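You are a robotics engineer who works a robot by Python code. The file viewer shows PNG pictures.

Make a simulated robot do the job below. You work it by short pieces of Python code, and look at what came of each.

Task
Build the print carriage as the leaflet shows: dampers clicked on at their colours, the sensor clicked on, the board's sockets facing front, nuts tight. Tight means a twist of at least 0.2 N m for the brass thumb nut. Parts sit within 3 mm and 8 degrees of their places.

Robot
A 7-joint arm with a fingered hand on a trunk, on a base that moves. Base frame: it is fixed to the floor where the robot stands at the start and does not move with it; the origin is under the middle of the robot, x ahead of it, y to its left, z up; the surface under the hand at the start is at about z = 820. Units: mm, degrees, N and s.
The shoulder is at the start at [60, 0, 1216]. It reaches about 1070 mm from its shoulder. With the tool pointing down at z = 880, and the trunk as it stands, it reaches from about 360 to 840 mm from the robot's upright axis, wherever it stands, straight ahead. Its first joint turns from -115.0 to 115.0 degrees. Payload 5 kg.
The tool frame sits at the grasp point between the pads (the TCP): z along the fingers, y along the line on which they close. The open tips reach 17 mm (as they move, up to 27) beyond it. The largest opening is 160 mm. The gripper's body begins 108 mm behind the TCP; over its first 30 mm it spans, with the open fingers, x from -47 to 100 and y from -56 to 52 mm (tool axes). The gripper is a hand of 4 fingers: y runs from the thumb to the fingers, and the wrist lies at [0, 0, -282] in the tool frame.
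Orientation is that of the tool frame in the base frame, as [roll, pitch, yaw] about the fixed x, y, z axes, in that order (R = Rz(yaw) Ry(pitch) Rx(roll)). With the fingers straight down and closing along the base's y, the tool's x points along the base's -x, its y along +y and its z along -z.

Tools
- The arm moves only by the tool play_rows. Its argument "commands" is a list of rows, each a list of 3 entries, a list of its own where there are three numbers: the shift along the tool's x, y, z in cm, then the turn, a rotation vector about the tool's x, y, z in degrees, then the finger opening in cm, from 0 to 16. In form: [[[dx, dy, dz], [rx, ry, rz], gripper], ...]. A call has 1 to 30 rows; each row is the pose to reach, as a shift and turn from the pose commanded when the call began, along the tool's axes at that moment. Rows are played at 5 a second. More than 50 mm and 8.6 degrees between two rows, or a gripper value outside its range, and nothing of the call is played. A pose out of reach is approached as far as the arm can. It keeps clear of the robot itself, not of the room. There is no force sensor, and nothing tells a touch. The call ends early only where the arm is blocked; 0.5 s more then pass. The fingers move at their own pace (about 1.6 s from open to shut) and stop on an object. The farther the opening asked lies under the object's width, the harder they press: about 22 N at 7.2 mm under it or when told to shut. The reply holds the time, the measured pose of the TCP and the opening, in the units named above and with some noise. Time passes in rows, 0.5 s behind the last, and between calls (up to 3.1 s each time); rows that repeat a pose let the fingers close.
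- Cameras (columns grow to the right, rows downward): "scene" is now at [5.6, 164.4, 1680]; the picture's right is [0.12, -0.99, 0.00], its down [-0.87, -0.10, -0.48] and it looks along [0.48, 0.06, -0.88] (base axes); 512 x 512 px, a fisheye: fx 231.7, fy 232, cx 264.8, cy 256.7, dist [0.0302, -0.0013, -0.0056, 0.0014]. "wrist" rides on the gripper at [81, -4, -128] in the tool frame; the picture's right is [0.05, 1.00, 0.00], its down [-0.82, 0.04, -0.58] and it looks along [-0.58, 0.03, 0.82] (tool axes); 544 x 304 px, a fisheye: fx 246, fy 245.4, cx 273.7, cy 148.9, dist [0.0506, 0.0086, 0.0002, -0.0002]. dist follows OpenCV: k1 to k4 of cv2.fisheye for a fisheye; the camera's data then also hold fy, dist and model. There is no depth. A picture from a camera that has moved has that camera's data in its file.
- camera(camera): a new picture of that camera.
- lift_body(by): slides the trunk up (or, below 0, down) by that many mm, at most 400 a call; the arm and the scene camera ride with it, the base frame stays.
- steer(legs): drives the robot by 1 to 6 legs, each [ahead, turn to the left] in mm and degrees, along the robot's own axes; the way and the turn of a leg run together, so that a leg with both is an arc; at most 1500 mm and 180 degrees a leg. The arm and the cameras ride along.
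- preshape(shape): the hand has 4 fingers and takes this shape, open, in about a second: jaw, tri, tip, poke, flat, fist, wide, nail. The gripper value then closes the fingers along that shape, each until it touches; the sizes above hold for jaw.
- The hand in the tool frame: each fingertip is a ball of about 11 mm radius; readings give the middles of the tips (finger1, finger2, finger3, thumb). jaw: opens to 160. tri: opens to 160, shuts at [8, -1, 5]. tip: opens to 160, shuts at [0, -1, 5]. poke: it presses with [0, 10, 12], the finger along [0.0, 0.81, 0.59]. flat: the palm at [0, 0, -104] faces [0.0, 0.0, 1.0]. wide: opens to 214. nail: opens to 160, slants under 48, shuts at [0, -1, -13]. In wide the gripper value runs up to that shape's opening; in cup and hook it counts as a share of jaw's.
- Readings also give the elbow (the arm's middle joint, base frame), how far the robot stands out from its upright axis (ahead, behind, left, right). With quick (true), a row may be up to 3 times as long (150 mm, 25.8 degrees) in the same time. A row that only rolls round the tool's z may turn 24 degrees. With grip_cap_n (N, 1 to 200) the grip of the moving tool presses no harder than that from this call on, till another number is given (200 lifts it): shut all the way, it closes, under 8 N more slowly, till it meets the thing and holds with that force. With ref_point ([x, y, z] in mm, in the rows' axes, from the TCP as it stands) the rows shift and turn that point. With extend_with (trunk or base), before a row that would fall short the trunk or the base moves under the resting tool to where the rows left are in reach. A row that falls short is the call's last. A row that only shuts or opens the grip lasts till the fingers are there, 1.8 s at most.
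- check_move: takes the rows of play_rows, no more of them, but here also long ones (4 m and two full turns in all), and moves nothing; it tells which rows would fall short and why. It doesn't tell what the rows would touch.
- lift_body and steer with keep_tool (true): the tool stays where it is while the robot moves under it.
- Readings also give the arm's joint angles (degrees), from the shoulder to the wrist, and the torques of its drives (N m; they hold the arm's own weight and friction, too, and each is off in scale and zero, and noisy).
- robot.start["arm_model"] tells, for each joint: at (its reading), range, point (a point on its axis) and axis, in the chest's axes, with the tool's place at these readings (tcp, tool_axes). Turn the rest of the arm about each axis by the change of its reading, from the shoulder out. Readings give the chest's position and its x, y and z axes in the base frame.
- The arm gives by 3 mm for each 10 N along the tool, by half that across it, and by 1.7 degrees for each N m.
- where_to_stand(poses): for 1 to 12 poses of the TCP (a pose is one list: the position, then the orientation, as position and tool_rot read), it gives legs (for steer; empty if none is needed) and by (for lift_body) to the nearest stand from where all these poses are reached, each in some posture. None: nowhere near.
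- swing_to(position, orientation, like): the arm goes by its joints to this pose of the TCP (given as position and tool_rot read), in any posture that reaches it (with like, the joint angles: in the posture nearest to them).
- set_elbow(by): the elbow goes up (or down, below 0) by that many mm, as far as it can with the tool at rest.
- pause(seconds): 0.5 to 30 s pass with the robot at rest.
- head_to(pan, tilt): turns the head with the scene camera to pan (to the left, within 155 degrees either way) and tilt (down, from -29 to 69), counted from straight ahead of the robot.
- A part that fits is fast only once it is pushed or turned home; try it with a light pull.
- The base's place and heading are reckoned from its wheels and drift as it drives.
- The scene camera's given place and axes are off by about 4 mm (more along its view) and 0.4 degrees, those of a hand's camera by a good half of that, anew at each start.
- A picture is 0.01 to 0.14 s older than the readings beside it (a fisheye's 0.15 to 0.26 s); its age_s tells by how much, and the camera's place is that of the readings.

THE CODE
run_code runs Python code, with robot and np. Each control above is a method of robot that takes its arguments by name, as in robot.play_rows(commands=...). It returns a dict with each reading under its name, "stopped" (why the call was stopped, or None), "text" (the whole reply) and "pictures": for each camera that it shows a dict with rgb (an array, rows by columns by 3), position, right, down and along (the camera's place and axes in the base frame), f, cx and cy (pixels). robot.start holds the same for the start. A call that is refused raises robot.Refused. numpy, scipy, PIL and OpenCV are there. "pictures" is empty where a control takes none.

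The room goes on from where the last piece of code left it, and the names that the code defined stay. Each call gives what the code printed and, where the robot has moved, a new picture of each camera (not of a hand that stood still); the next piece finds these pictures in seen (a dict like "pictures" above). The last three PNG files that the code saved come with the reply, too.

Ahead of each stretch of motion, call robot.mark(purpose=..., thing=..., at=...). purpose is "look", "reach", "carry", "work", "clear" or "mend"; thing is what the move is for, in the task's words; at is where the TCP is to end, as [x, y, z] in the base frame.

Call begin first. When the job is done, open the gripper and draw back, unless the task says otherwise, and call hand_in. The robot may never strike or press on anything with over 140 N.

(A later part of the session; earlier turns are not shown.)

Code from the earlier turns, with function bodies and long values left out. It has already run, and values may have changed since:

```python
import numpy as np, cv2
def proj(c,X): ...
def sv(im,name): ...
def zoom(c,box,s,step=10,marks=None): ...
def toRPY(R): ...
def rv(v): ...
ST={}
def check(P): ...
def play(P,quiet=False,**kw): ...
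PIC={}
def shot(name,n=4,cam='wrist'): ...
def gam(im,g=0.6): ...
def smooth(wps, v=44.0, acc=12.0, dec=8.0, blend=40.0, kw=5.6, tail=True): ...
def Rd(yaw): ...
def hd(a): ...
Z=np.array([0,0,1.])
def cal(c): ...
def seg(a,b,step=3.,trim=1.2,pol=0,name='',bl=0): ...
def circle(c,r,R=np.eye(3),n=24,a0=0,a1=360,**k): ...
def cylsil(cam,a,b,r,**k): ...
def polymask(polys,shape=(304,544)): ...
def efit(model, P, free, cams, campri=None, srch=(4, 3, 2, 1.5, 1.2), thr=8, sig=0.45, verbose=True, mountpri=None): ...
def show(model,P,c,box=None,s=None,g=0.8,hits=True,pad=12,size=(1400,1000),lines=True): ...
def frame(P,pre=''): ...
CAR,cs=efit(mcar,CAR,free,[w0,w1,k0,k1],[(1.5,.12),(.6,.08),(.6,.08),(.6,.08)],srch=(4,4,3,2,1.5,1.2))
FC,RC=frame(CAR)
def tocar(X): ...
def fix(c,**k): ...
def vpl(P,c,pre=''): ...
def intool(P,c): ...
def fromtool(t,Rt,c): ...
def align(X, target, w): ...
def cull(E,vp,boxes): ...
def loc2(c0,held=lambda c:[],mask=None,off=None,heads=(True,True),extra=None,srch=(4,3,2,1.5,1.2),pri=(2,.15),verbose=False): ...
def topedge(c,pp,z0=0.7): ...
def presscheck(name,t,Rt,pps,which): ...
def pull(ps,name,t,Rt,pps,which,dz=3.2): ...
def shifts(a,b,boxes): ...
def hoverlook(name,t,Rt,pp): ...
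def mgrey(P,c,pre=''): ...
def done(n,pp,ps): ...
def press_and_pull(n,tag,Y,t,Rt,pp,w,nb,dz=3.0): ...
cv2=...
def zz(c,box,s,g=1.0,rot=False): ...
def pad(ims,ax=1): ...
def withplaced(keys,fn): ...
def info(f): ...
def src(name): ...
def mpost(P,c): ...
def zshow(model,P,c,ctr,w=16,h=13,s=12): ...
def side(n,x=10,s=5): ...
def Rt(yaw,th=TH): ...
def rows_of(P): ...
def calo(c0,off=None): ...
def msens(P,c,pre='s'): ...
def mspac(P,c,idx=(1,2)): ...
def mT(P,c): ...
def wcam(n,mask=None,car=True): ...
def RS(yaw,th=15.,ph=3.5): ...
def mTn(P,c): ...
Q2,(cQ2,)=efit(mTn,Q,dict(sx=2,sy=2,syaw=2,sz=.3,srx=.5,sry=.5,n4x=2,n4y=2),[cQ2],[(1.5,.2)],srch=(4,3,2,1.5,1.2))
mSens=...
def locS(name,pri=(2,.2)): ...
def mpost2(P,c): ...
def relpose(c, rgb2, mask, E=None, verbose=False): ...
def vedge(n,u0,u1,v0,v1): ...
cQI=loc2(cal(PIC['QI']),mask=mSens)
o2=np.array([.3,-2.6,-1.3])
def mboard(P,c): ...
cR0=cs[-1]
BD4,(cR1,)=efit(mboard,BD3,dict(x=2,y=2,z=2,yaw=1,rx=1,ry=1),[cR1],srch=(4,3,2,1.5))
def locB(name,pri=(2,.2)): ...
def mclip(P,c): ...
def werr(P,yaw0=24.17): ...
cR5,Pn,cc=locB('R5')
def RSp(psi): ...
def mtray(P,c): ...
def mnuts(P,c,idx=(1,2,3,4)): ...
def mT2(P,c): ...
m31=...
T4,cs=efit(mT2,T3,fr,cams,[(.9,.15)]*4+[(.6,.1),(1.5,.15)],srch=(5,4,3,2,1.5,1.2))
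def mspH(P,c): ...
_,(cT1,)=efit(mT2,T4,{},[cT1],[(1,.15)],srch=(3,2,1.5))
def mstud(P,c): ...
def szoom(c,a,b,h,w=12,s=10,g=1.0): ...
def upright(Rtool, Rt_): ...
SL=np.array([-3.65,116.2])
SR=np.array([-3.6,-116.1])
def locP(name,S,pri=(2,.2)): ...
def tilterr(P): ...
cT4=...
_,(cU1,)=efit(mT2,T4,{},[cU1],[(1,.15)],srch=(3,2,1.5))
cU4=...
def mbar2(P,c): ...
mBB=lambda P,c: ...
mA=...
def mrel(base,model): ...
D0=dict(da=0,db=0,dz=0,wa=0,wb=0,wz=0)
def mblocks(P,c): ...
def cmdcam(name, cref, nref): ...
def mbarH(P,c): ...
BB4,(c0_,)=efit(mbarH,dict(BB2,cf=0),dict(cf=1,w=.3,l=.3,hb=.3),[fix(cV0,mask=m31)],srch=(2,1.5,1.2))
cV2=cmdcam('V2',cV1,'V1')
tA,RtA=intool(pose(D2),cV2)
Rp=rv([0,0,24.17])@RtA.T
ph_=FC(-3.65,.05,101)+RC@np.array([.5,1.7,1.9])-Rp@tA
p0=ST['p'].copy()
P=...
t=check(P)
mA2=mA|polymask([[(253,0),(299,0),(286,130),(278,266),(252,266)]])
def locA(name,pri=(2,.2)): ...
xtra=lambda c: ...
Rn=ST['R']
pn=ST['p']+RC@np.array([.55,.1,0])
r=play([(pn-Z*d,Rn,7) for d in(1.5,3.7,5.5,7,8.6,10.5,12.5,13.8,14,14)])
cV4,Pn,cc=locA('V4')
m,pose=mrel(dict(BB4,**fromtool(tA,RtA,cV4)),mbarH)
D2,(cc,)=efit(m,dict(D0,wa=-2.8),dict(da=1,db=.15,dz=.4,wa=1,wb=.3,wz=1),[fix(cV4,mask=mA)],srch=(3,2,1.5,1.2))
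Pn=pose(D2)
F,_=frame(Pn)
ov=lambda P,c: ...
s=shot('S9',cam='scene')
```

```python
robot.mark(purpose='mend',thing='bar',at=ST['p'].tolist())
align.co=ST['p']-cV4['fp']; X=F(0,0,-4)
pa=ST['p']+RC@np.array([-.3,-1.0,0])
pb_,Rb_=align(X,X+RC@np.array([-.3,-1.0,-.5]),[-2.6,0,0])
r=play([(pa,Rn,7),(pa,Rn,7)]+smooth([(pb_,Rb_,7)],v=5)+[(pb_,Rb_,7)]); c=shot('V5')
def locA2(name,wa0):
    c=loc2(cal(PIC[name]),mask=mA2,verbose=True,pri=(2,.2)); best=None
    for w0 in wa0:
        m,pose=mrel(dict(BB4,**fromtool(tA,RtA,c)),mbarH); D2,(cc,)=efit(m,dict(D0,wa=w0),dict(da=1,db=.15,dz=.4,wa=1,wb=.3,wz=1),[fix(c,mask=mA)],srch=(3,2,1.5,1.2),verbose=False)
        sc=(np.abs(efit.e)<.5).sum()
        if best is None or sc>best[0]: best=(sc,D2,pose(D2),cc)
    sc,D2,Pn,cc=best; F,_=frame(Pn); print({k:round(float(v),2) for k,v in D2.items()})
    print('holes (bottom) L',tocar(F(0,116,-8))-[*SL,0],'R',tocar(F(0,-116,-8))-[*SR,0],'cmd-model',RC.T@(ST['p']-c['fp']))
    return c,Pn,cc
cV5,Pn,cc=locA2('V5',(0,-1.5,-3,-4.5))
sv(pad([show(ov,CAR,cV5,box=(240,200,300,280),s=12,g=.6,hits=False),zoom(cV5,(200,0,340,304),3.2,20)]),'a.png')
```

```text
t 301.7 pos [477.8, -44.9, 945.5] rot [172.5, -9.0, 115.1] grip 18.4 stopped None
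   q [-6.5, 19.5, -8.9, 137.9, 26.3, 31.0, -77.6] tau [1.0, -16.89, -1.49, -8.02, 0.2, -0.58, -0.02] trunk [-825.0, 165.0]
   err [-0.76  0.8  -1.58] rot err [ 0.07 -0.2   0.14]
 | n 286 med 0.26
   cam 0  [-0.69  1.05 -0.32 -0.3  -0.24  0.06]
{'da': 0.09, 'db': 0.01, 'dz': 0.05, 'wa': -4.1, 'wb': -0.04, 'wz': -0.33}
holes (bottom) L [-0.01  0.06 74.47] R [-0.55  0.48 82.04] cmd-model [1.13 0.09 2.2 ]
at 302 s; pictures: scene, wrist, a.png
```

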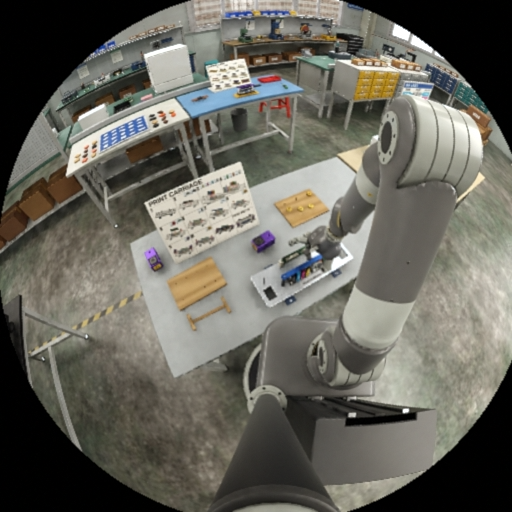

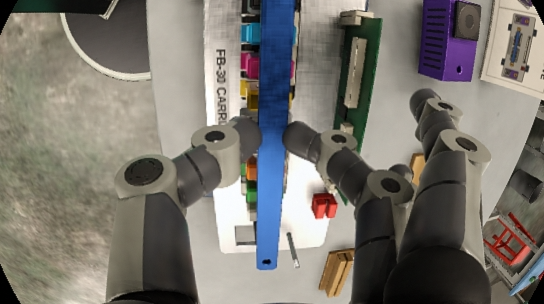

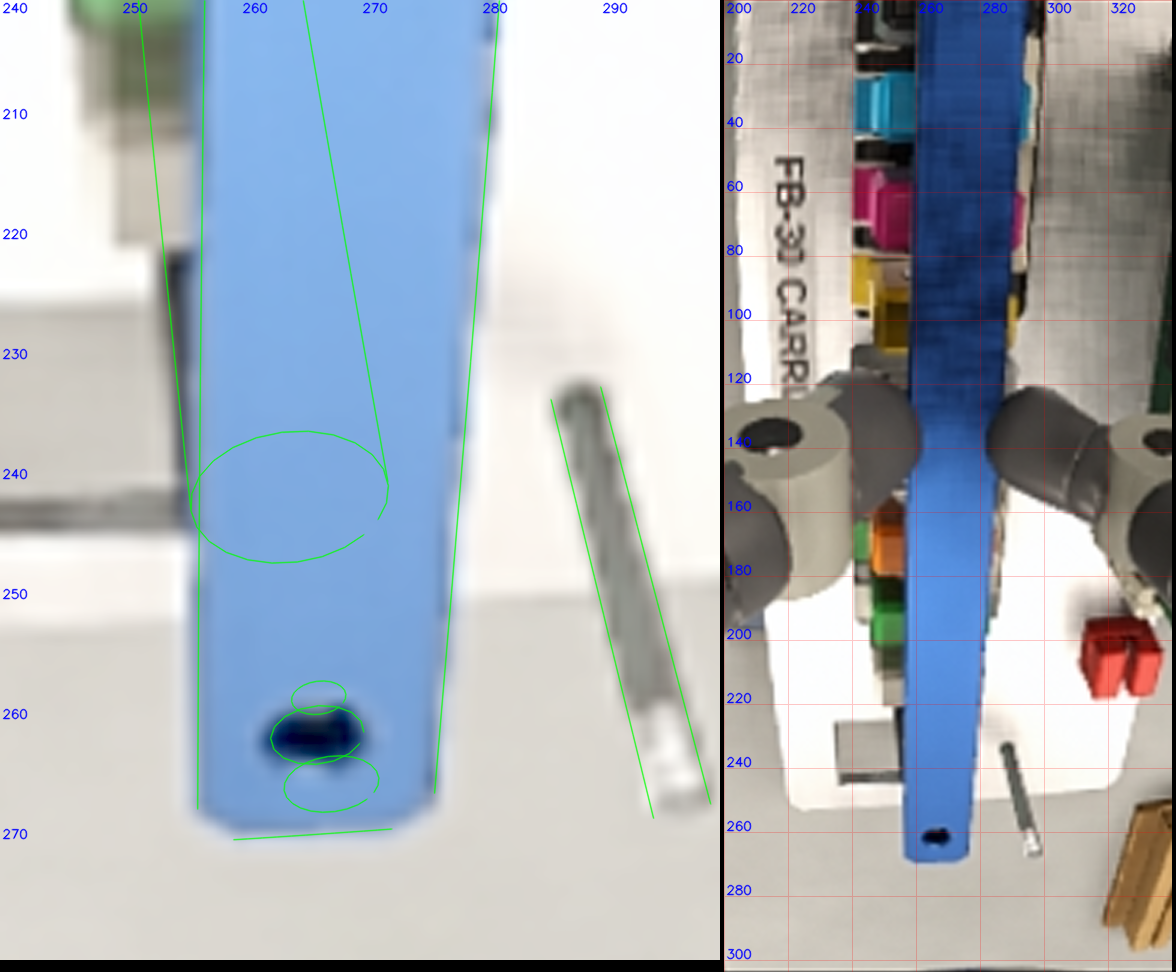

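```python
robot.mark(purpose='work',thing='bar',at=(ST['p']-Z*5.6).tolist())
Rn=ST['R']; pa=ST['p']+RC@np.array([-.1,1.2,0])
r=play([(pa,Rn,7)]+[(pa-Z*d,Rn,7) for d in(1.5,3.5,5.2,5.6,5.6)]); c=shot('V6')
cV6,Pn,cc=locA2('V6',(-1.5,-3,-4.5,-6))
sv(pad([show(ov,CAR,cV6,box=(240,200,300,280),s=12,g=.6,hits=False),zoom(cV6,(200,0,340,304),3.2,20)]),'a.png')
```

```text
t 303.1 pos [477.3, -46.1, 940.2] rot [172.5, -9.0, 115.1] grip 18.4 stopped None
   q [-5.9, 20.3, -8.3, 137.9, 27.4, 30.1, -78.3] tau [0.58, -18.03, -0.97, -6.95, 0.1, -0.69, 0.13] trunk [-825.0, 165.0]
   err [-0.67 -1.45 -1.28] rot err [ 0.07 -0.2   0.14]
 | n 305 med 0.27
   cam 0  [ 0.3   1.9  -0.43 -0.19 -0.28  0.17]
{'da': -0.15, 'db': 0.0, 'dz': 0.14, 'wa': -2.98, 'wb': -0.04, 'wz': -0.32}
holes (bottom) L [ 0.3   0.46 71.41] R [-0.11  0.77 74.07] cmd-model [0.43 1.1  2.19]
at 303 s; pictures: scene, wrist, a.png
```

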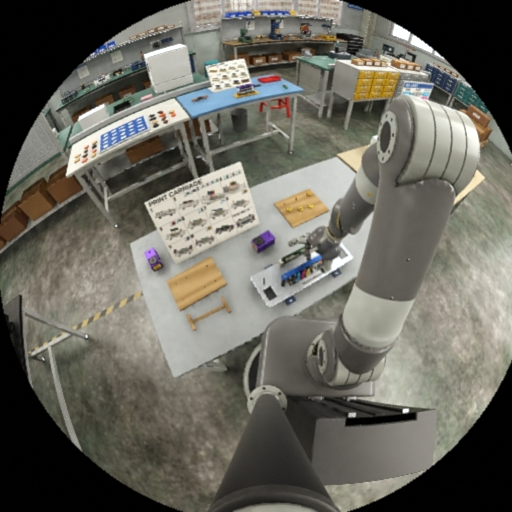

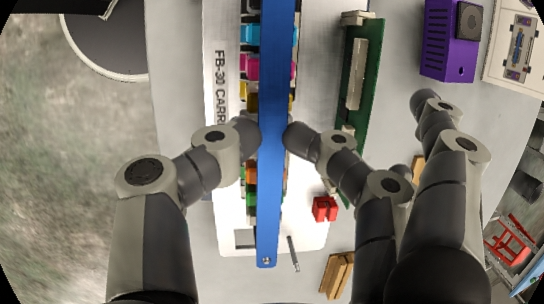

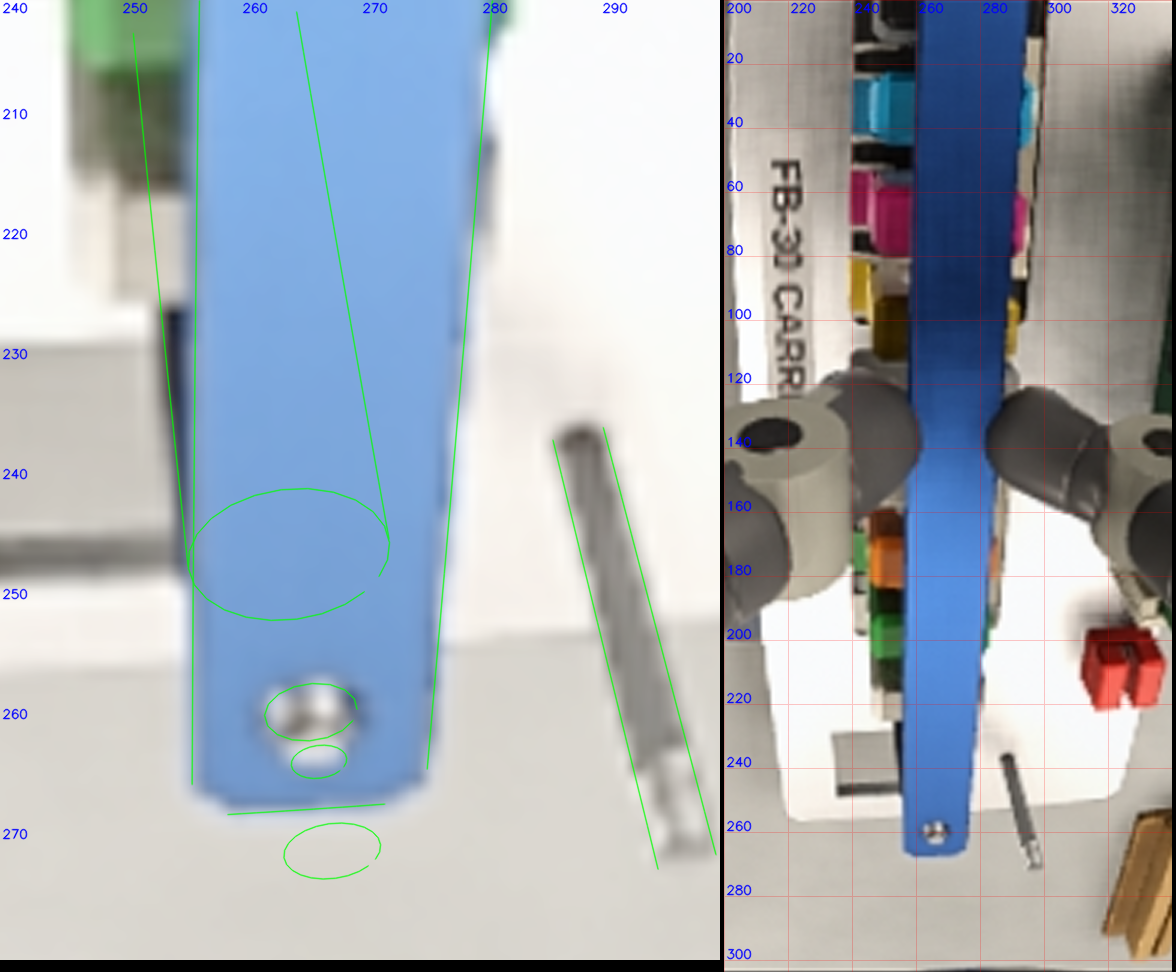

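```python
robot.mark(purpose='clear',thing='bar',at=(ST['p']+Z*30).tolist())
pr=ST['p'].copy()
r=play([(pr,Rn,30),(pr+Z*3,Rn,32),(pr+Z*10,Rn,32),(pr+Z*18,Rn,32),(pr+Z*22,Rn,32),(pr+Z*22,Rn,32)]); c=shot('V7')
m31b=m31|polymask([[(250,0),(292,0),(280,130),(276,266),(250,266)]])
cV7=loc2(cal(c),mask=m31b,verbose=True)
o=FC(-3.65,0,74.5); BP=dict(BB4,x=o[0],y=o[1],z=o[2],yaw=24.17,rx=0,ry=0)
m,pose=mrel(BP,mbarH); D2,(cc,)=efit(m,D0,dict(da=.5,db=.3,dz=3,wa=1,wb=.3,wz=.3),[fix(cV7,mask=m31)],srch=(4,3,2,1.5,1.2))
Pn=pose(D2); F,_=frame(Pn); print('top L',tocar(F(0,116,0)),'R',tocar(F(0,-116,0)))
s=shot('SA',cam='scene')
sv(pad([show(ov,CAR,cV7,box=(235,190,295,270),s=11,g=.6,hits=False),zoom(cV7,(200,0,340,304),3,20),zoom(s,(270,255,310,295),10,10)]),'a.png')
```

```text
t 305.2 pos [478.2, -45.4, 962.7] rot [172.4, -8.9, 115.1] grip 31.9 stopped None
   q [-7.6, 16.8, -10.1, 137.9, 22.9, 33.5, -75.4] tau [-0.93, -15.07, -0.58, -7.5, 0.04, 0.05, 0.11] trunk [-825.0, 165.0]
   err [ 0.23 -0.75 -0.78] rot err [ 0.02 -0.33  0.12]
 | n 352 med 0.28
   cam 0  [-0.11  0.75 -1.9  -0.01 -0.13  0.11]
da=-0.38(0.11)  db=-0.00(0.30)  dz=1.88(0.77)  wa=0.95(0.37)  wb=-0.01(0.30)  wz=0.32(0.07) | n 127 med 0.37
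top L [ -4.69 115.98  78.31] R [  -3.38 -115.98   74.45]
at 305 s; pictures: scene, wrist, a.png
```

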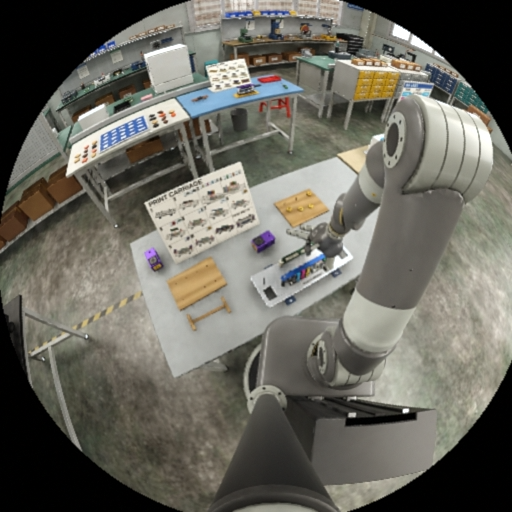

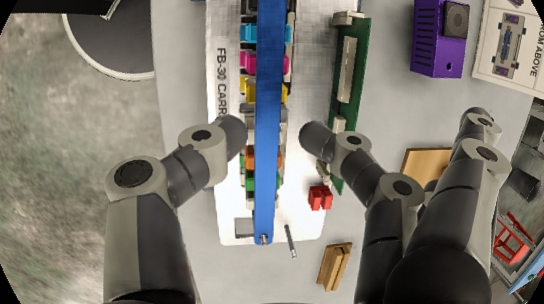

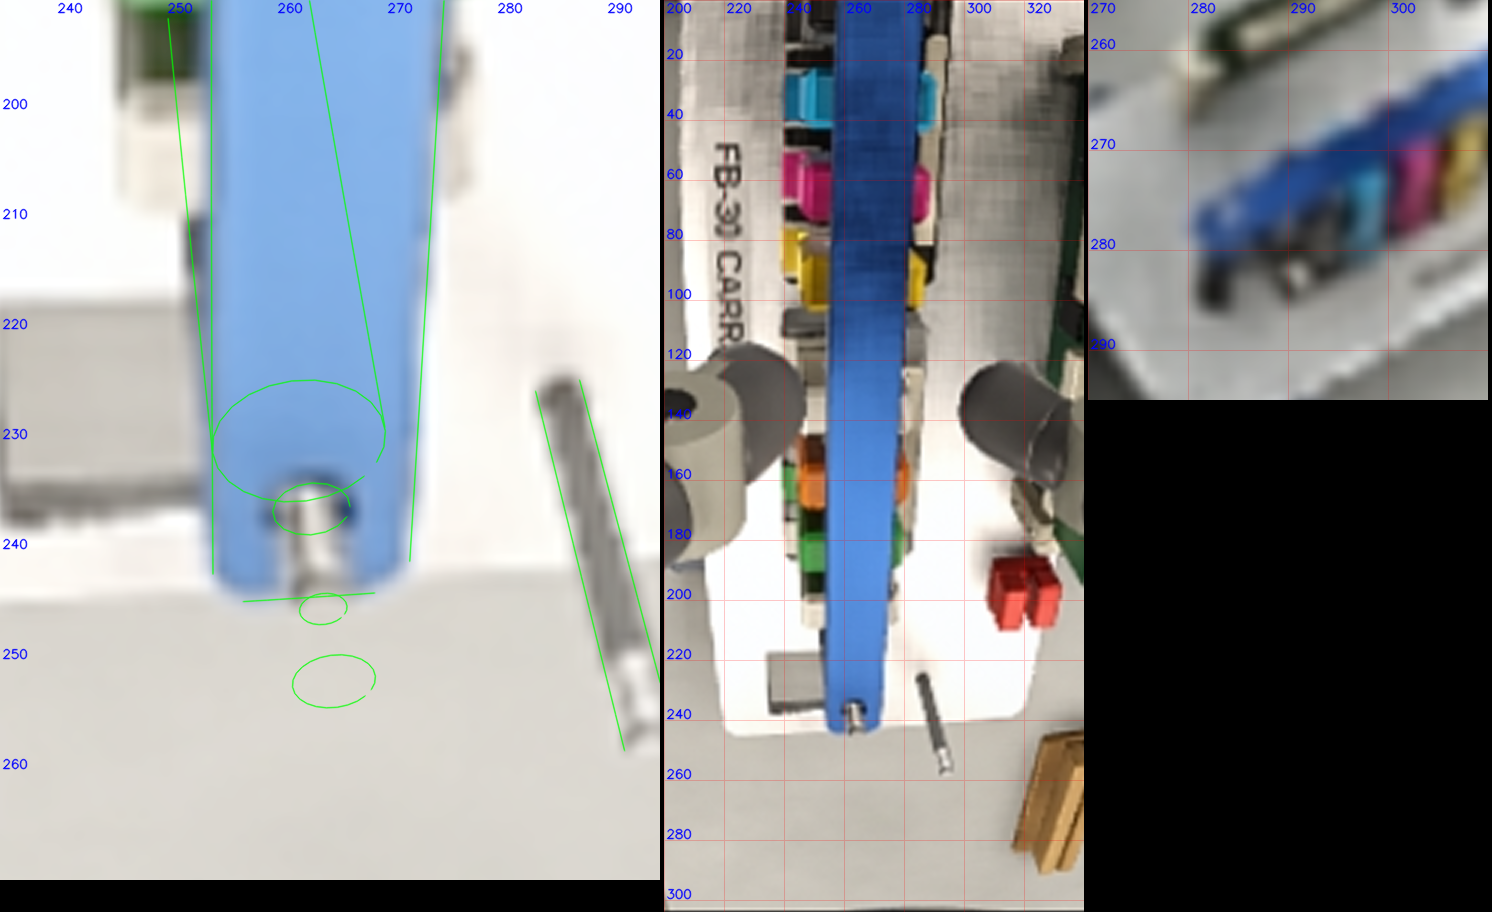

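```python
ims=[]
for nm,c in [('QI',cQI),('U4',cU4),('R5',cR5),('T4',cT4),('R1',cR1),('Q2',cQ2),('R0',cR0),('T1',cT1),('U1',cU1),('G1',calo(PIC['G1'])),('G2',calo(PIC['G2'])),('G4',calo(PIC['G4'])),('G5',calo(PIC['G5']))]:
    for i in(1,2,3,4):
        o=np.array([T4['n%dx'%i],T4['n%dy'%i],T4['nz']]); u=proj(c,o-Z*6); d=c['position']-o; el=np.degrees(np.arctan2(d[2],np.hypot(*d[:2])))
        if 20<u[0]<524 and 20<u[1]<284 and el<48 and not mSens[int(u[1]),int(u[0])]:
            u=u.astype(int); mm=lambda P,cc:[circle(o,12.3,n=24),circle(o-Z*9,12.3,n=24),circle(o-Z*14,7,n=24)]
            im=pad([gam(zoom(c,(u[0]-17,u[1]-17,u[0]+17,u[1]+17),7,0),.8),show(mm,{},c,box=(u[0]-17,u[1]-17,u[0]+17,u[1]+17),s=7,hits=False)]); cv2.putText(im,'%s %d el%d'%(nm,i,el),(5,25),0,.6,(255,0,0),2); ims.append(im)
print(len(ims)); ims=ims[:12]
sv(pad([pad(ims[i:i+3]) for i in range(0,len(ims),3)],0),'a.png')
sv(pad([zz(PIC['L2'],(160,75,200,105),14,rot=True),zz(PIC['L1'],(150,180,190,210),14,rot=True)]),'b.png')
```

```text
8
at 305 s; pictures: a.png, b.png
```

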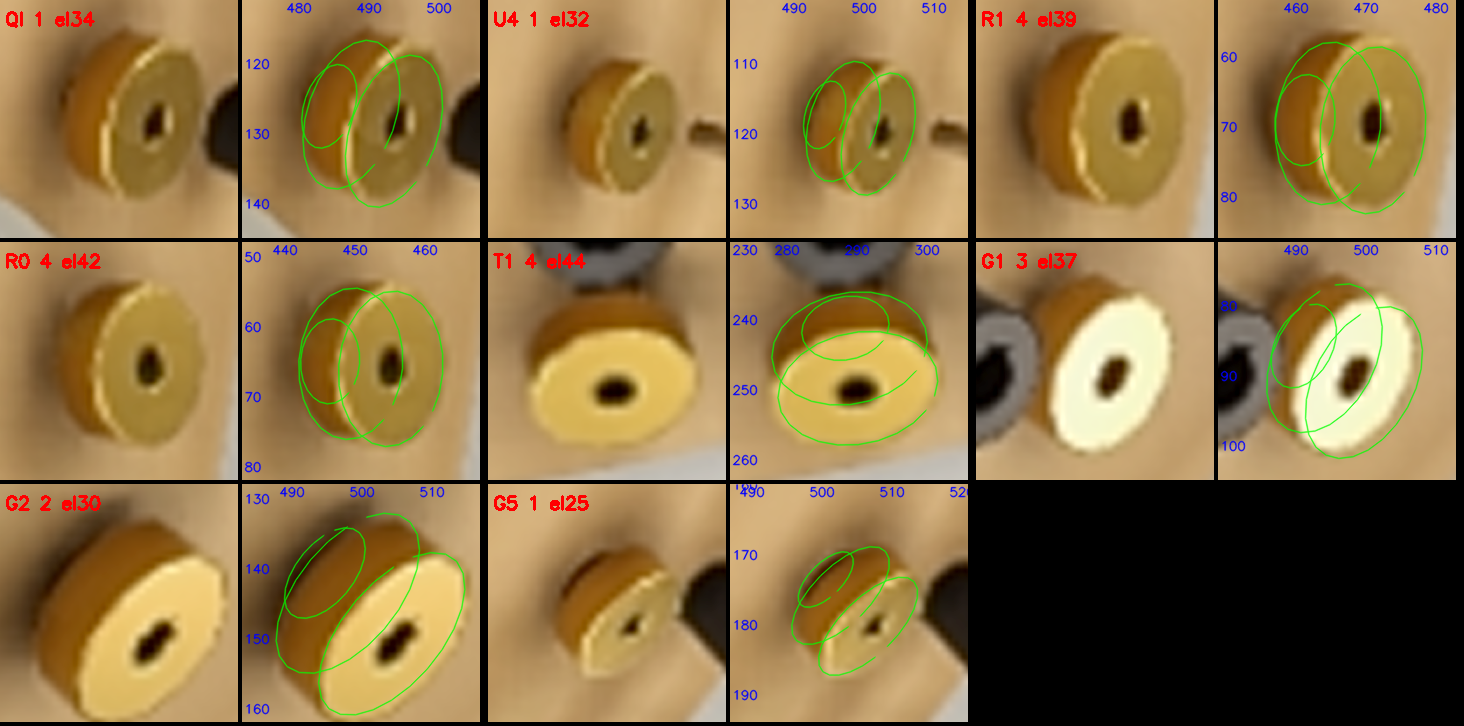

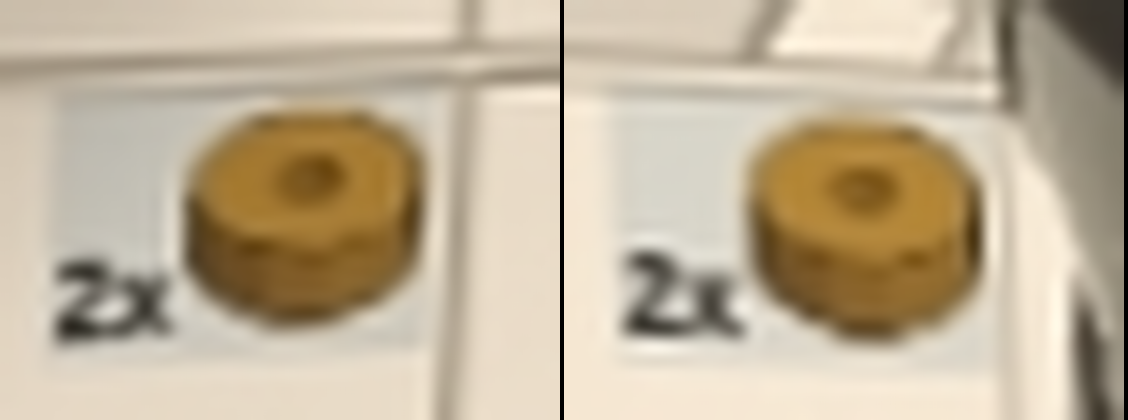

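```python
def RV(psi): return Rd(psi-90)
CPN=np.array([0,-1.6,0.])
def nutpos(T,i): return np.array([T['n%dx'%i],T['n%dy'%i],T['nz']])
RN=RV(50); pgN=nutpos(T4,1)+np.array([-1,2.6,2.0])+Z*1-RN@CPN; print(pgN)
robot.mark(purpose='reach',thing='brass thumb nut',at=pgN.tolist())
P=smooth([(np.array([640.,-35,965]),RS(38,4,3),36,None,70),(pgN+Z*48+np.array([-18,0,0]),RN,38,None,25),(pgN+Z*26,RN,38)])
t=check(P+[(pgN,RN,36)]); print(len(P),t)
m38=polymask([[(85,304),(95,170),(145,150),(170,135),(174,120),(212,110),(234,112),(244,135),(237,160),(224,190),(180,208),(192,304)],[(301,135),(315,116),(382,132),(415,160),(450,100),(490,100),(520,150),(500,304),(345,304),(358,210),(330,175)]])
def mT3(P,c): return mnuts(P,c,c.get('nuts',(1,2,3,4)))+mtray(P,c)
if t.startswith('every'):
    r=play(P); c=shot('X0'); print(r["joints allow a turn about the tool's z of"])
    cX0=dict(calo(PIC['X0'],o2),mask=m38)
    T5,(cX0,)=efit(mT3,T4,dict(n1x=1,n1y=1,nz=.3),[cX0],[(1.5,.2)],srch=(4,3,2,1.5,1.2)); print(ST['p']-cX0['fp'])
    sv(show(mT3,T5,cX0,box=(100,20,400,280),s=4),'a.png')
```

```text
[816.65 -20.57 847.3 ]
15 every row is in reach

t 308.4 pos [817.5, -20.6, 873.9] rot [-180.0, 0.1, 139.8] grip 36.5 stopped None
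   q [-17.5, 62.8, -11.0, 65.0, -4.5, 62.3, -73.7] tau [-0.48, -33.57, -2.47, -9.71, 0.03, -0.21, 0.11] trunk [-825.0, 165.0]
   err [ 0.85 -0.03  0.6 ] rot err [-0.06 -0.08 -0.2 ]
[290.0, -120.0]
n1x=816.54(0.25)  n1y=-24.56(0.16)  nz=844.35(0.21) | n 161 med 0.14
   cam 0  [-0.55 -0.44 -0.82 -0.09 -0.05 -0.03]
[-0.53  3.58  2.2 ]
at 308 s; pictures: scene, wrist, a.png
```

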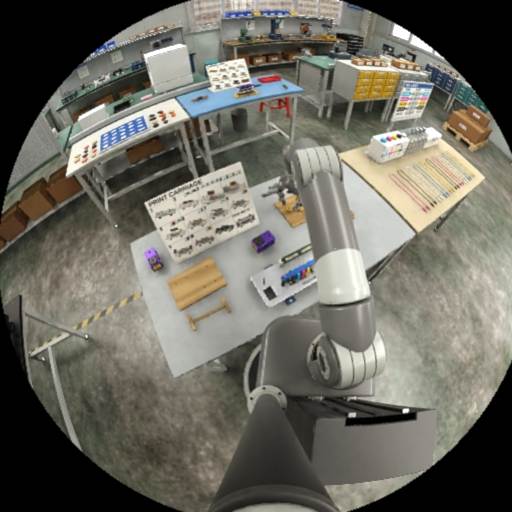

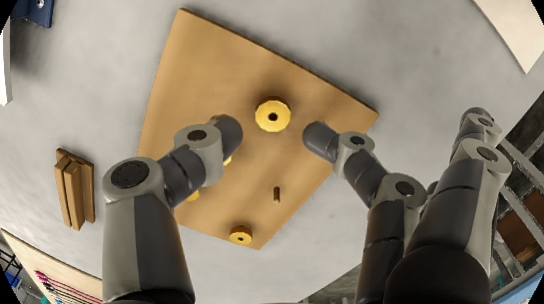

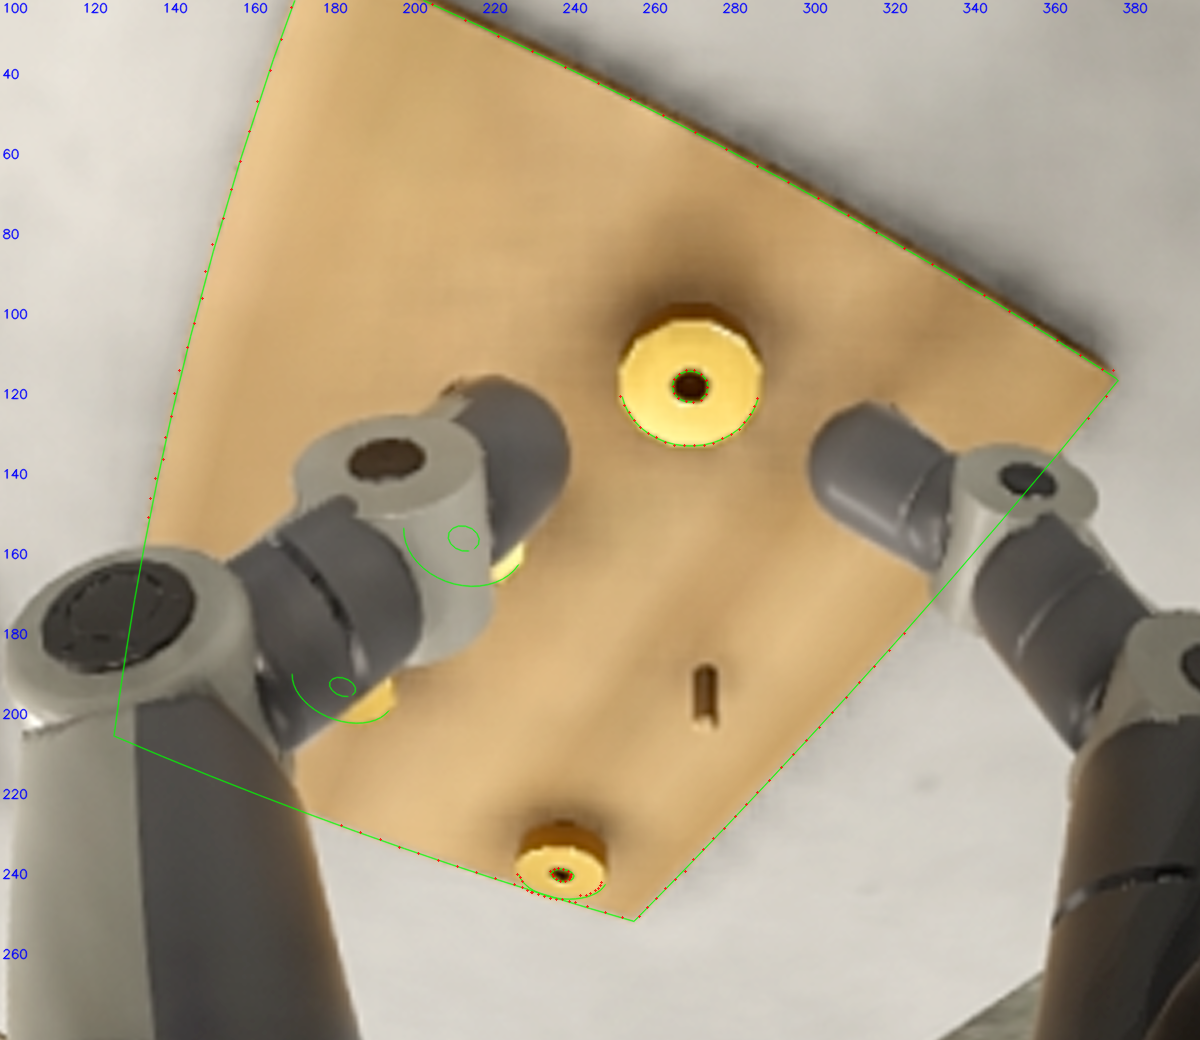

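```python
co=ST['p']-cX0['fp']
pgN=nutpos(T5,1)+co+Z*.8-RN@CPN
r=play(smooth([(pgN,RN,35)],v=14,tail=False)+[(pgN,RN,14)]); print(r['fingertips'])
c=shot('X1')
mN=polymask([[(85,304),(105,200),(108,172),(150,150),(181,135),(186,120),(226,110),(246,114),(254,128),(254,148),(240,168),(236,190),(190,212),(196,304)],[(291,130),(298,116),(356,126),(405,165),(410,92),(450,84),(510,150),(500,304),(340,304),(347,205),(316,172),(290,150)]])
def mnutH(P,c):
    F,R=frame(P); d=vpl(P,c); az=np.degrees(np.arctan2(d[1],d[0])); E=[circle(F(0,0,0),P['hr'],R,n=16,name='nh')]
    rr=P['r']
    for k in range(12):
        a0,a1=P['ph']+30*k,P['ph']+30*k+30; m=np.cos(np.radians((a0+a1)/2-az))
        if m<-.3: E.append(seg(F(*(rr*hd(a0)[:2]),0),F(*(rr*hd(a1)[:2]),0),1.2,.6,name='top'))
        elif m>.3: E.append(seg(F(*(rr*hd(a0)[:2]),-P['t']),F(*(rr*hd(a1)[:2]),-P['t']),1.2,.6,name='low'))
    return E
def fitnut(P0,cams,free,thr=6):
    best=None
    for ph in(0,7.5,15,22.5):
        Q,cs=efit(mnutH,dict(P0,ph=P0.get('ph',0)+ph),dict(free,ph=8),cams,srch=(3,2,1.5,1.2),verbose=False,thr=thr); sc=np.minimum(efit.e**2,.25).sum()-.15*len(efit.e)
        if best is None or sc<best[0]: best=(sc,Q,cs,len(efit.e),np.median(np.abs(efit.e)))
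    print({k:round(float(best[1][k]),2) for k in list(free)+['ph']},best[3],round(best[4],2)); return best[1],best[2]
o=nutpos(T5,1); N0=dict(x=o[0],y=o[1],z=o[2],yaw=0,rx=0,ry=0,r=12.5,t=9,hr=3.16,ph=0)
N0,(cc0,)=fitnut(N0,[fix(cX0,mask=m38)],dict(x=.5,y=.5,r=.5,t=1,hr=.3))
cX1=cmdcam('X1',cX0,'X0'); cX1.update(mask=mN,nuts=(2,3,4))
_,(cX1,)=efit(mT3,T5,{},[cX1],[(.6,.1)],srch=(3,2,1.5))
N1,(cc,)=fitnut(dict(N0,z=N0['z']+1),[fix(cX1,mask=mN)],dict(x=1.5,y=1.5,z=1.5,rx=2,ry=2))
tN,RtN=intool(N1,cX1); print(tN,o)
sv(pad([show(mnutH,N0,cc0,box=(245,90,300,145),s=12),show(mnutH,N1,cc,box=(240,95,305,165),s=12)]),'a.png')
```

```text
t 310.5 pos [817.3, -22.2, 848.2] rot [-179.9, 0.2, 139.8] grip 25.5 stopped None
   q [-17.3, 65.3, -10.6, 64.1, -4.1, 60.3, -72.9] tau [-1.34, -32.0, -1.01, -9.63, 0.3, -0.48, 0.11] trunk [-825.0, 165.0]
   err [ 0.26 -2.45  0.85] rot err [-0.21 -0.09 -0.2 ]
[[29.8, 107.6, -2.0], [0.1, 17.7, 4.0], [-30.1, 108.3, -3.0], [0.6, -22.6, 2.3]]
{'x': 816.51, 'y': -24.5, 'r': 12.68, 't': 9.38, 'hr': 3.18, 'ph': 7.5} 66 0.08
 | n 121 med 0.13
   cam 0  [ 0.79 -1.29 -0.26 -0.08 -0.06  0.01]
{'x': 816.24, 'y': -24.64, 'z': 844.82, 'rx': -0.07, 'ry': 0.3, 'ph': 9.02} 53 0.22
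[ 1.62 -1.38  0.06] [816.54 -24.56 844.35]
at 310 s; pictures: scene, wrist, a.png
```

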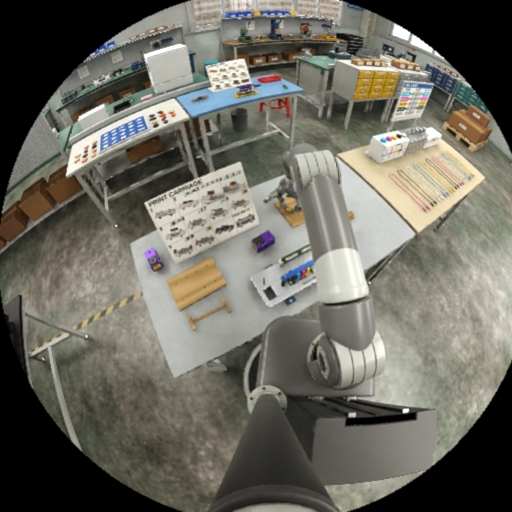

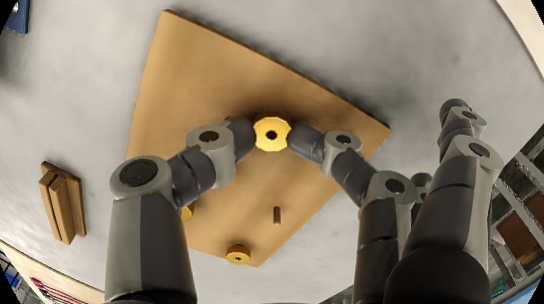

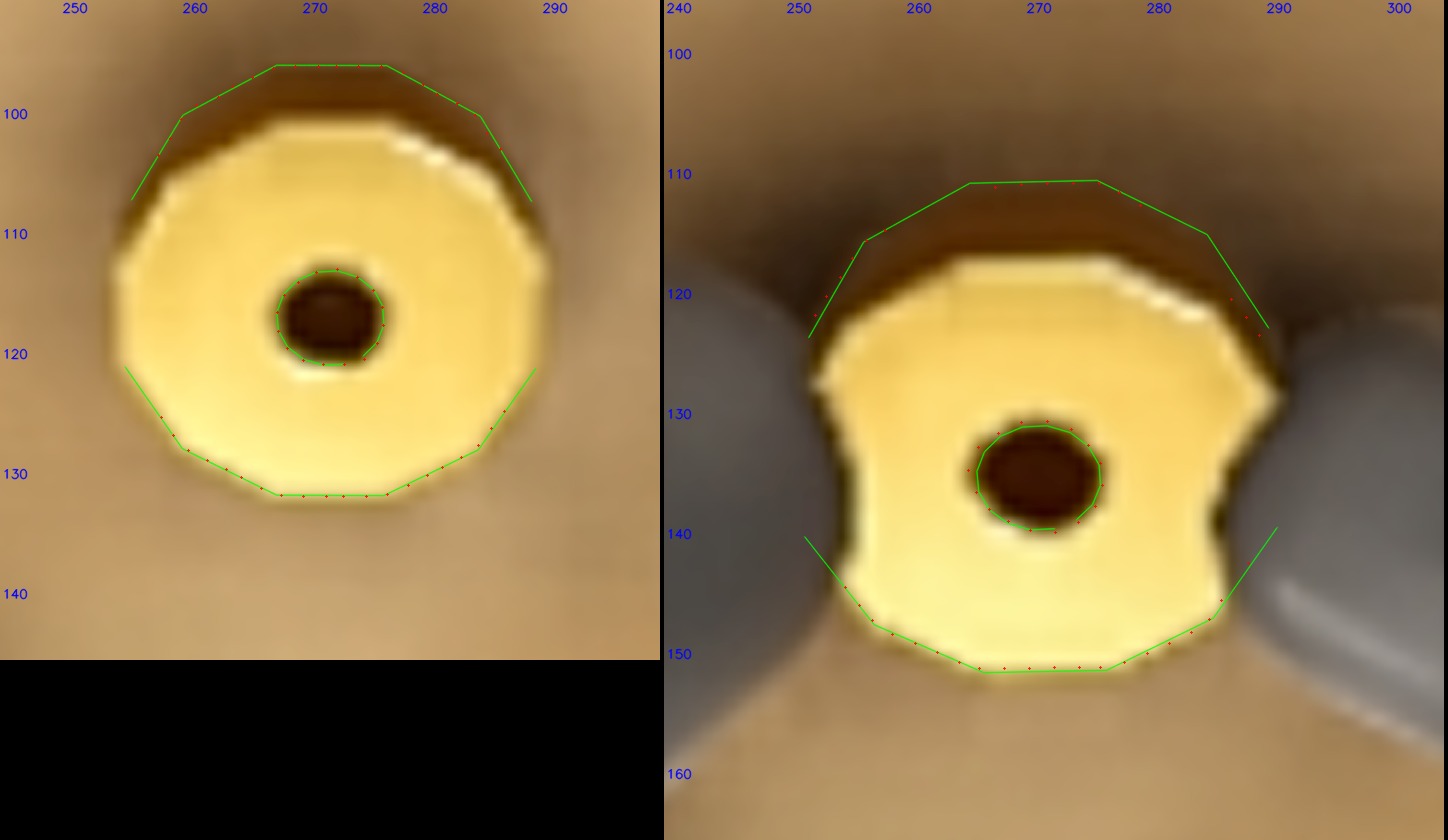

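```python
Rp=upright(RV(158),RtN); ph_=FC(*SL,106.5)+RC@np.array([.8,1.8,2.0])-Rp@tN; print(ph_,toRPY(Rp))
robot.mark(purpose='carry',thing='brass thumb nut',at=(ph_-Z*7).tolist())
p0=ST['p'].copy()
P=smooth([(p0+Z*12,RN,14,10,2),(p0+np.array([-25,0,75]),RN,14,None,40),(np.array([690.,0,980]),RV(62),14,None,50),(ph_+Z*16+np.array([30,-8,0]),RV(146),14,None,25),(ph_,Rp,14)],v=46,kw=5.5)
t=check(P); print(len(P),t)
mN2=mN|polymask([[(248,108),(294,108),(294,156),(248,156)]])
def barobb(): return (FC(-3.6,0,70.5),RC,np.array([9.3,128.2,4.6]))
def boardobb(): return (FC(69,0,31),RC,np.array([6,81,31.]))
def spobb(): return [(FC(-3.6,s*116,33),RC,np.array([8,8,33.])) for s in(1,-1)]
BARP=dict(BB4,x=FC(-3.65,0,74.5)[0],y=FC(-3.65,0,74.5)[1],z=FC(-3.65,0,74.5)[2],yaw=24.17,rx=0,ry=0)
def built(c): return [barobb(),boardobb()]+spobb()
def locN(name,S,pri=(2,.2),fit=True):
    c=loc2(cal(PIC[name]),held=built,mask=mN2,verbose=True,pri=pri)
    P0=dict(N1,**fromtool(tN,RtN,c))
    Pn,(cc,)=fitnut(P0,[fix(c,mask=mN)],dict(x=1.5,y=1.5,z=.5,rx=1.5,ry=1.5))
    F,R_=frame(Pn); print('nut bottom',tocar(F(0,0,-14))-[*S,0],'top',tocar(F(0,0,0))-[*S,0],'intool',intool(Pn,c)[0],'cmd-model',RC.T@(ST['p']-c['fp']))
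    return c,Pn,cc
if t.startswith('every'):
    r=play(P+[P[-1]]); print(r['fingertips'],r["joints allow a turn about the tool's z of"]); c=shot('X2'); cX2,Pn,cc=locN('X2',SL)
    sv(pad([show(lambda P,c:cX2['E'],CAR,cX2,box=(60,0,480,304),s=2.4),show(lambda P,c:mnutH(P,c)+[circle(FC(*SL,86),2),circle(FC(*SL,74.5),3.4)],Pn,cc,box=(245,85,300,160),s=9.5,g=.7)]),'a.png')
```

```text
[428.77  63.86 966.94] [ 179.78    0.42 -112.  ]
24 every row is in reach

t 315.6 pos [429.6, 62.6, 965.2] rot [179.9, 0.5, -112.1] grip 25.5 stopped None
   q [-11.9, 11.9, 14.5, 143.5, -13.0, 28.8, -146.1] tau [-0.02, -12.73, 1.14, -6.31, -0.02, -0.06, 0.04] trunk [-825.0, 165.0]
   err [ 0.83 -1.26 -1.74] rot err [ 0.03 -0.14 -0.1 ]
[[29.7, 94.9, 4.1], [0.1, 17.7, 4.0], [-30.0, 98.3, 4.4], [0.6, -22.6, 2.3]] [360.0, -70.0]
 | n 207 med 0.24
   cam 0  [-0.81  1.26 -0.39 -0.2   0.1   0.11]
{'x': 429.56, 'y': 60.18, 'z': 964.84, 'rx': 1.24, 'ry': -0.53, 'ph': 10.58} 60 0.21
nut bottom [ 0.46  0.45 92.49] top [  0.22   0.23 106.48] intool [ 1.43 -1.44 -0.17] cmd-model [0.76 1.66 2.25]
at 316 s; pictures: scene, wrist, a.png
```

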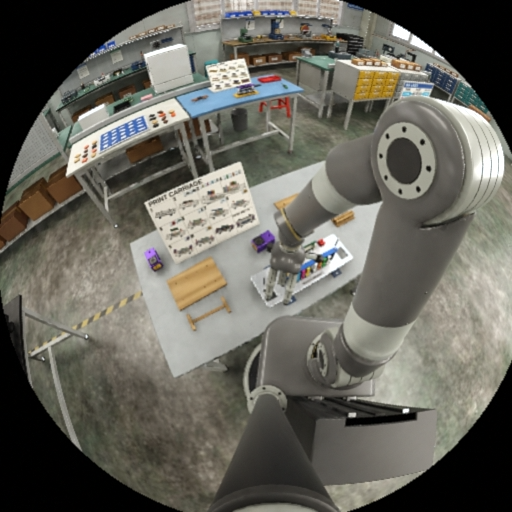

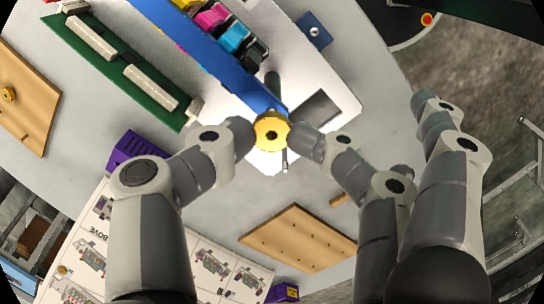

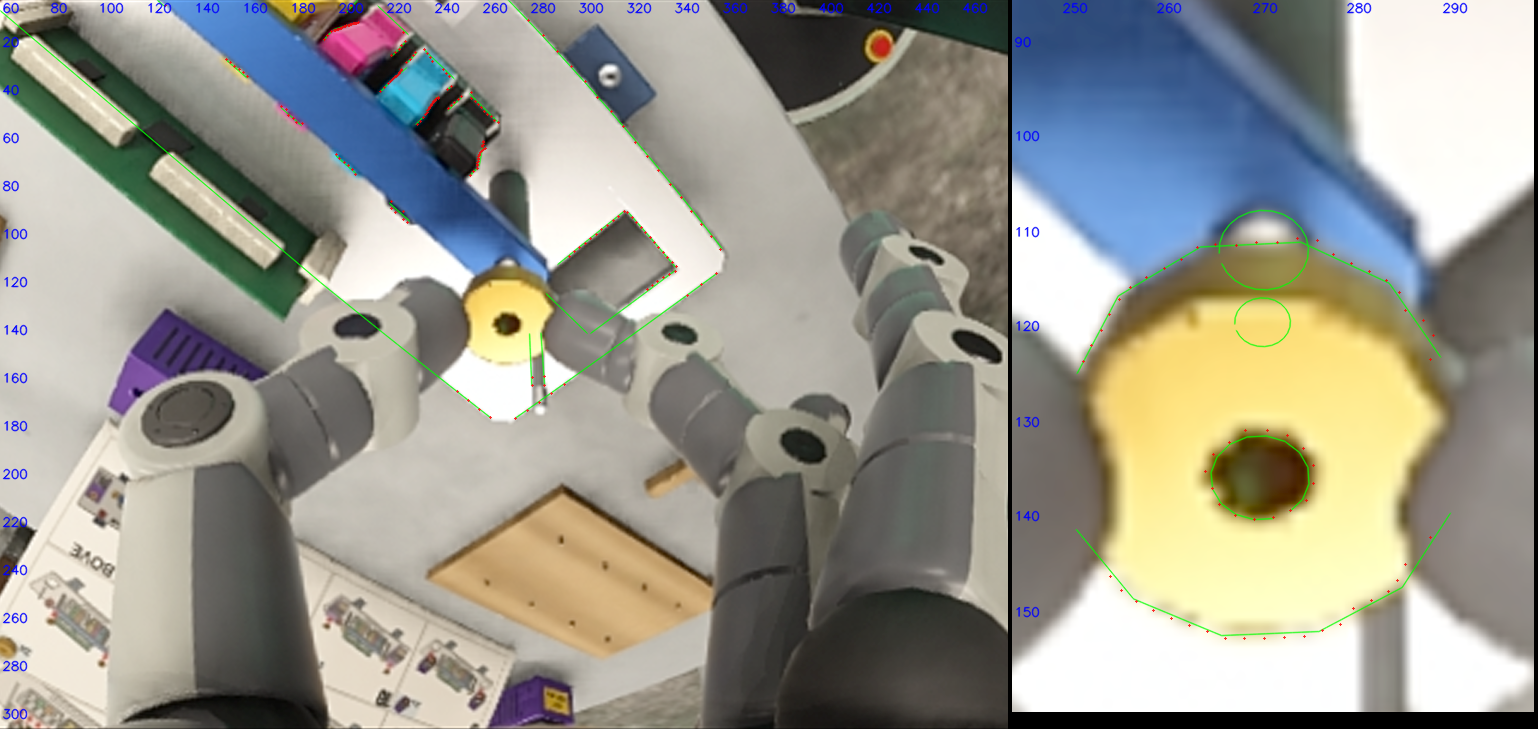

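```python
tN,RtN=intool(Pn,cX2); N1=dict(N1,ph=Pn['ph'])
coN=ST['p']-cX2['fp']
def npose(psi,ztop,S,tn=None,dxy=(0,0)):
    R=RV(psi); return FC(S[0]+dxy[0],S[1]+dxy[1],ztop)+coN-R@(tN if tn is None else tn),R
robot.mark(purpose='work',thing='brass thumb nut',at=npose(170,98,SL)[0].tolist())
rows=[npose(161,105,SL),npose(166,103,SL),npose(170,101.5,SL),npose(170,100,SL),npose(170,98.7,SL),npose(170,97.5,SL),npose(170,97.5,SL),npose(170,97.5,SL)]
r=play([(p,R,14) for p,R in rows]); c=shot('X3'); cX3,Pn,cc=locN('X3',SL); print(r['fingertips'])
sv(show(lambda P,c:mnutH(P,c)+[circle(FC(*SL,86),2),circle(FC(*SL,74.5),3.4)],Pn,cc,box=(235,85,310,165),s=10,g=.7),'a.png')
```

```text
t 317.3 pos [427.9, 63.3, 958.2] rot [180.0, -0.1, -100.2] grip 25.5 stopped None
   q [-10.9, 13.5, 16.1, 143.5, -16.4, 27.6, -153.8] tau [-0.95, -14.06, 0.8, -5.94, -0.05, -0.16, 0.16] trunk [-825.0, 165.0]
   err [-0.39 -0.06  0.26] rot err [-0.1   0.02 -0.2 ]
 | n 159 med 0.2
   cam 0  [-0.64  0.44 -1.16  0.06  0.02 -0.15]
{'x': 428.67, 'y': 59.01, 'z': 956.47, 'rx': 1.67, 'ry': -0.27, 'ph': 36.05} 60 0.32
nut bottom [-0.84 -0.13 84.11] top [-1.06 -0.47 98.1 ] intool [ 1.86 -1.16 -0.53] cmd-model [1.34 1.93 2.  ]
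[[29.7, 94.9, 4.1], [0.1, 17.7, 4.0], [-30.0, 98.3, 4.4], [0.6, -22.6, 2.3]]
at 317 s; pictures: scene, wrist, a.png
```

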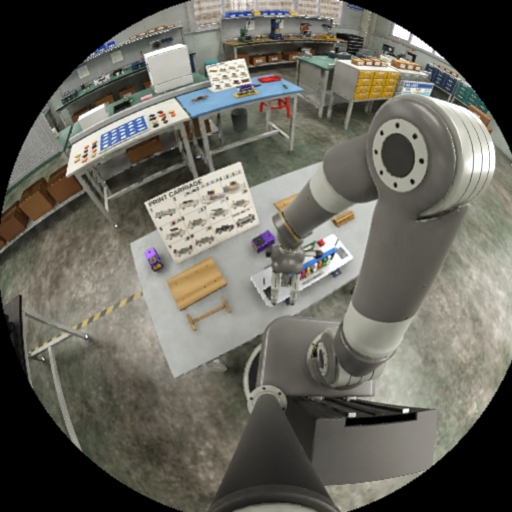

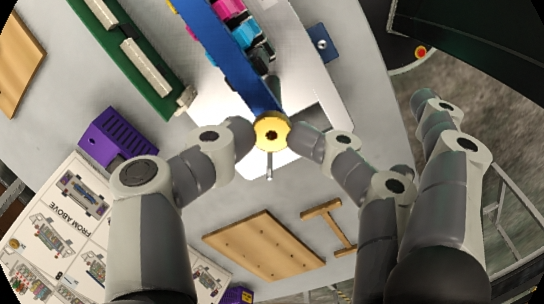

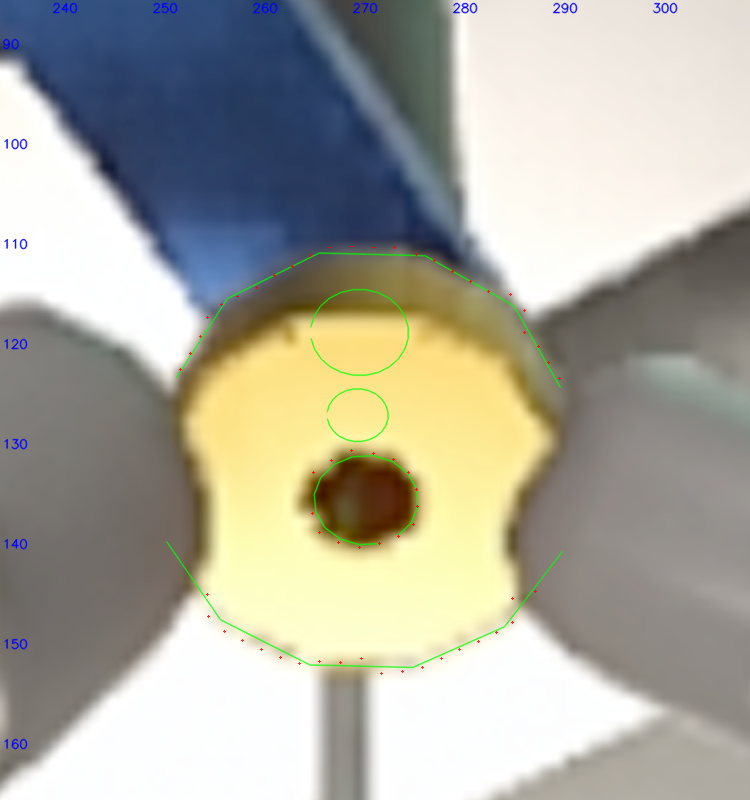

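```python
rows=[npose(170,96.3,SL,dxy=(.3,0)),npose(170,95,SL,dxy=(.3,0)),npose(170,95,SL,dxy=(.3,0))]
r=play([(p,R,14) for p,R in rows]); c=shot('X4'); cX4,Pn,cc=locN('X4',SL); print(r['fingertips'])
print(relpose(cX3,c['rgb'],mN2))
```

```text
t 318.1 pos [429.8, 63.6, 954.0] rot [179.9, -0.1, -100.1] grip 25.5 stopped None
   q [-11.2, 14.1, 15.9, 143.5, -16.6, 27.0, -153.2] tau [-0.76, -13.79, 0.66, -5.39, -0.16, -0.29, 0.18] trunk [-825.0, 165.0]
   err [ 1.24  0.12 -1.44] rot err [-0.08  0.12 -0.1 ]
 | n 147 med 0.35
   cam 0  [-0.6   0.88  1.22 -0.5   0.27  0.2 ]
{'x': 429.66, 'y': 59.87, 'z': 955.18, 'rx': -0.09, 'ry': 0.59, 'ph': 13.9} 61 0.22
nut bottom [ 0.05 -0.06 82.82] top [ 0.19 -0.1  96.81] intool [ 1.87 -1.23 -0.05] cmd-model [0.45 1.5  0.33]
[[29.7, 94.9, 4.1], [0.1, 17.7, 4.0], [-30.0, 98.3, 4.4], [0.6, -22.6, 2.3]]
(array([-0.03,  0.29, -2.05]), array([-0.05, -0.06, -0.04]), 130, np.float64(0.11105195055046999))
at 318 s; pictures: scene, wrist
```

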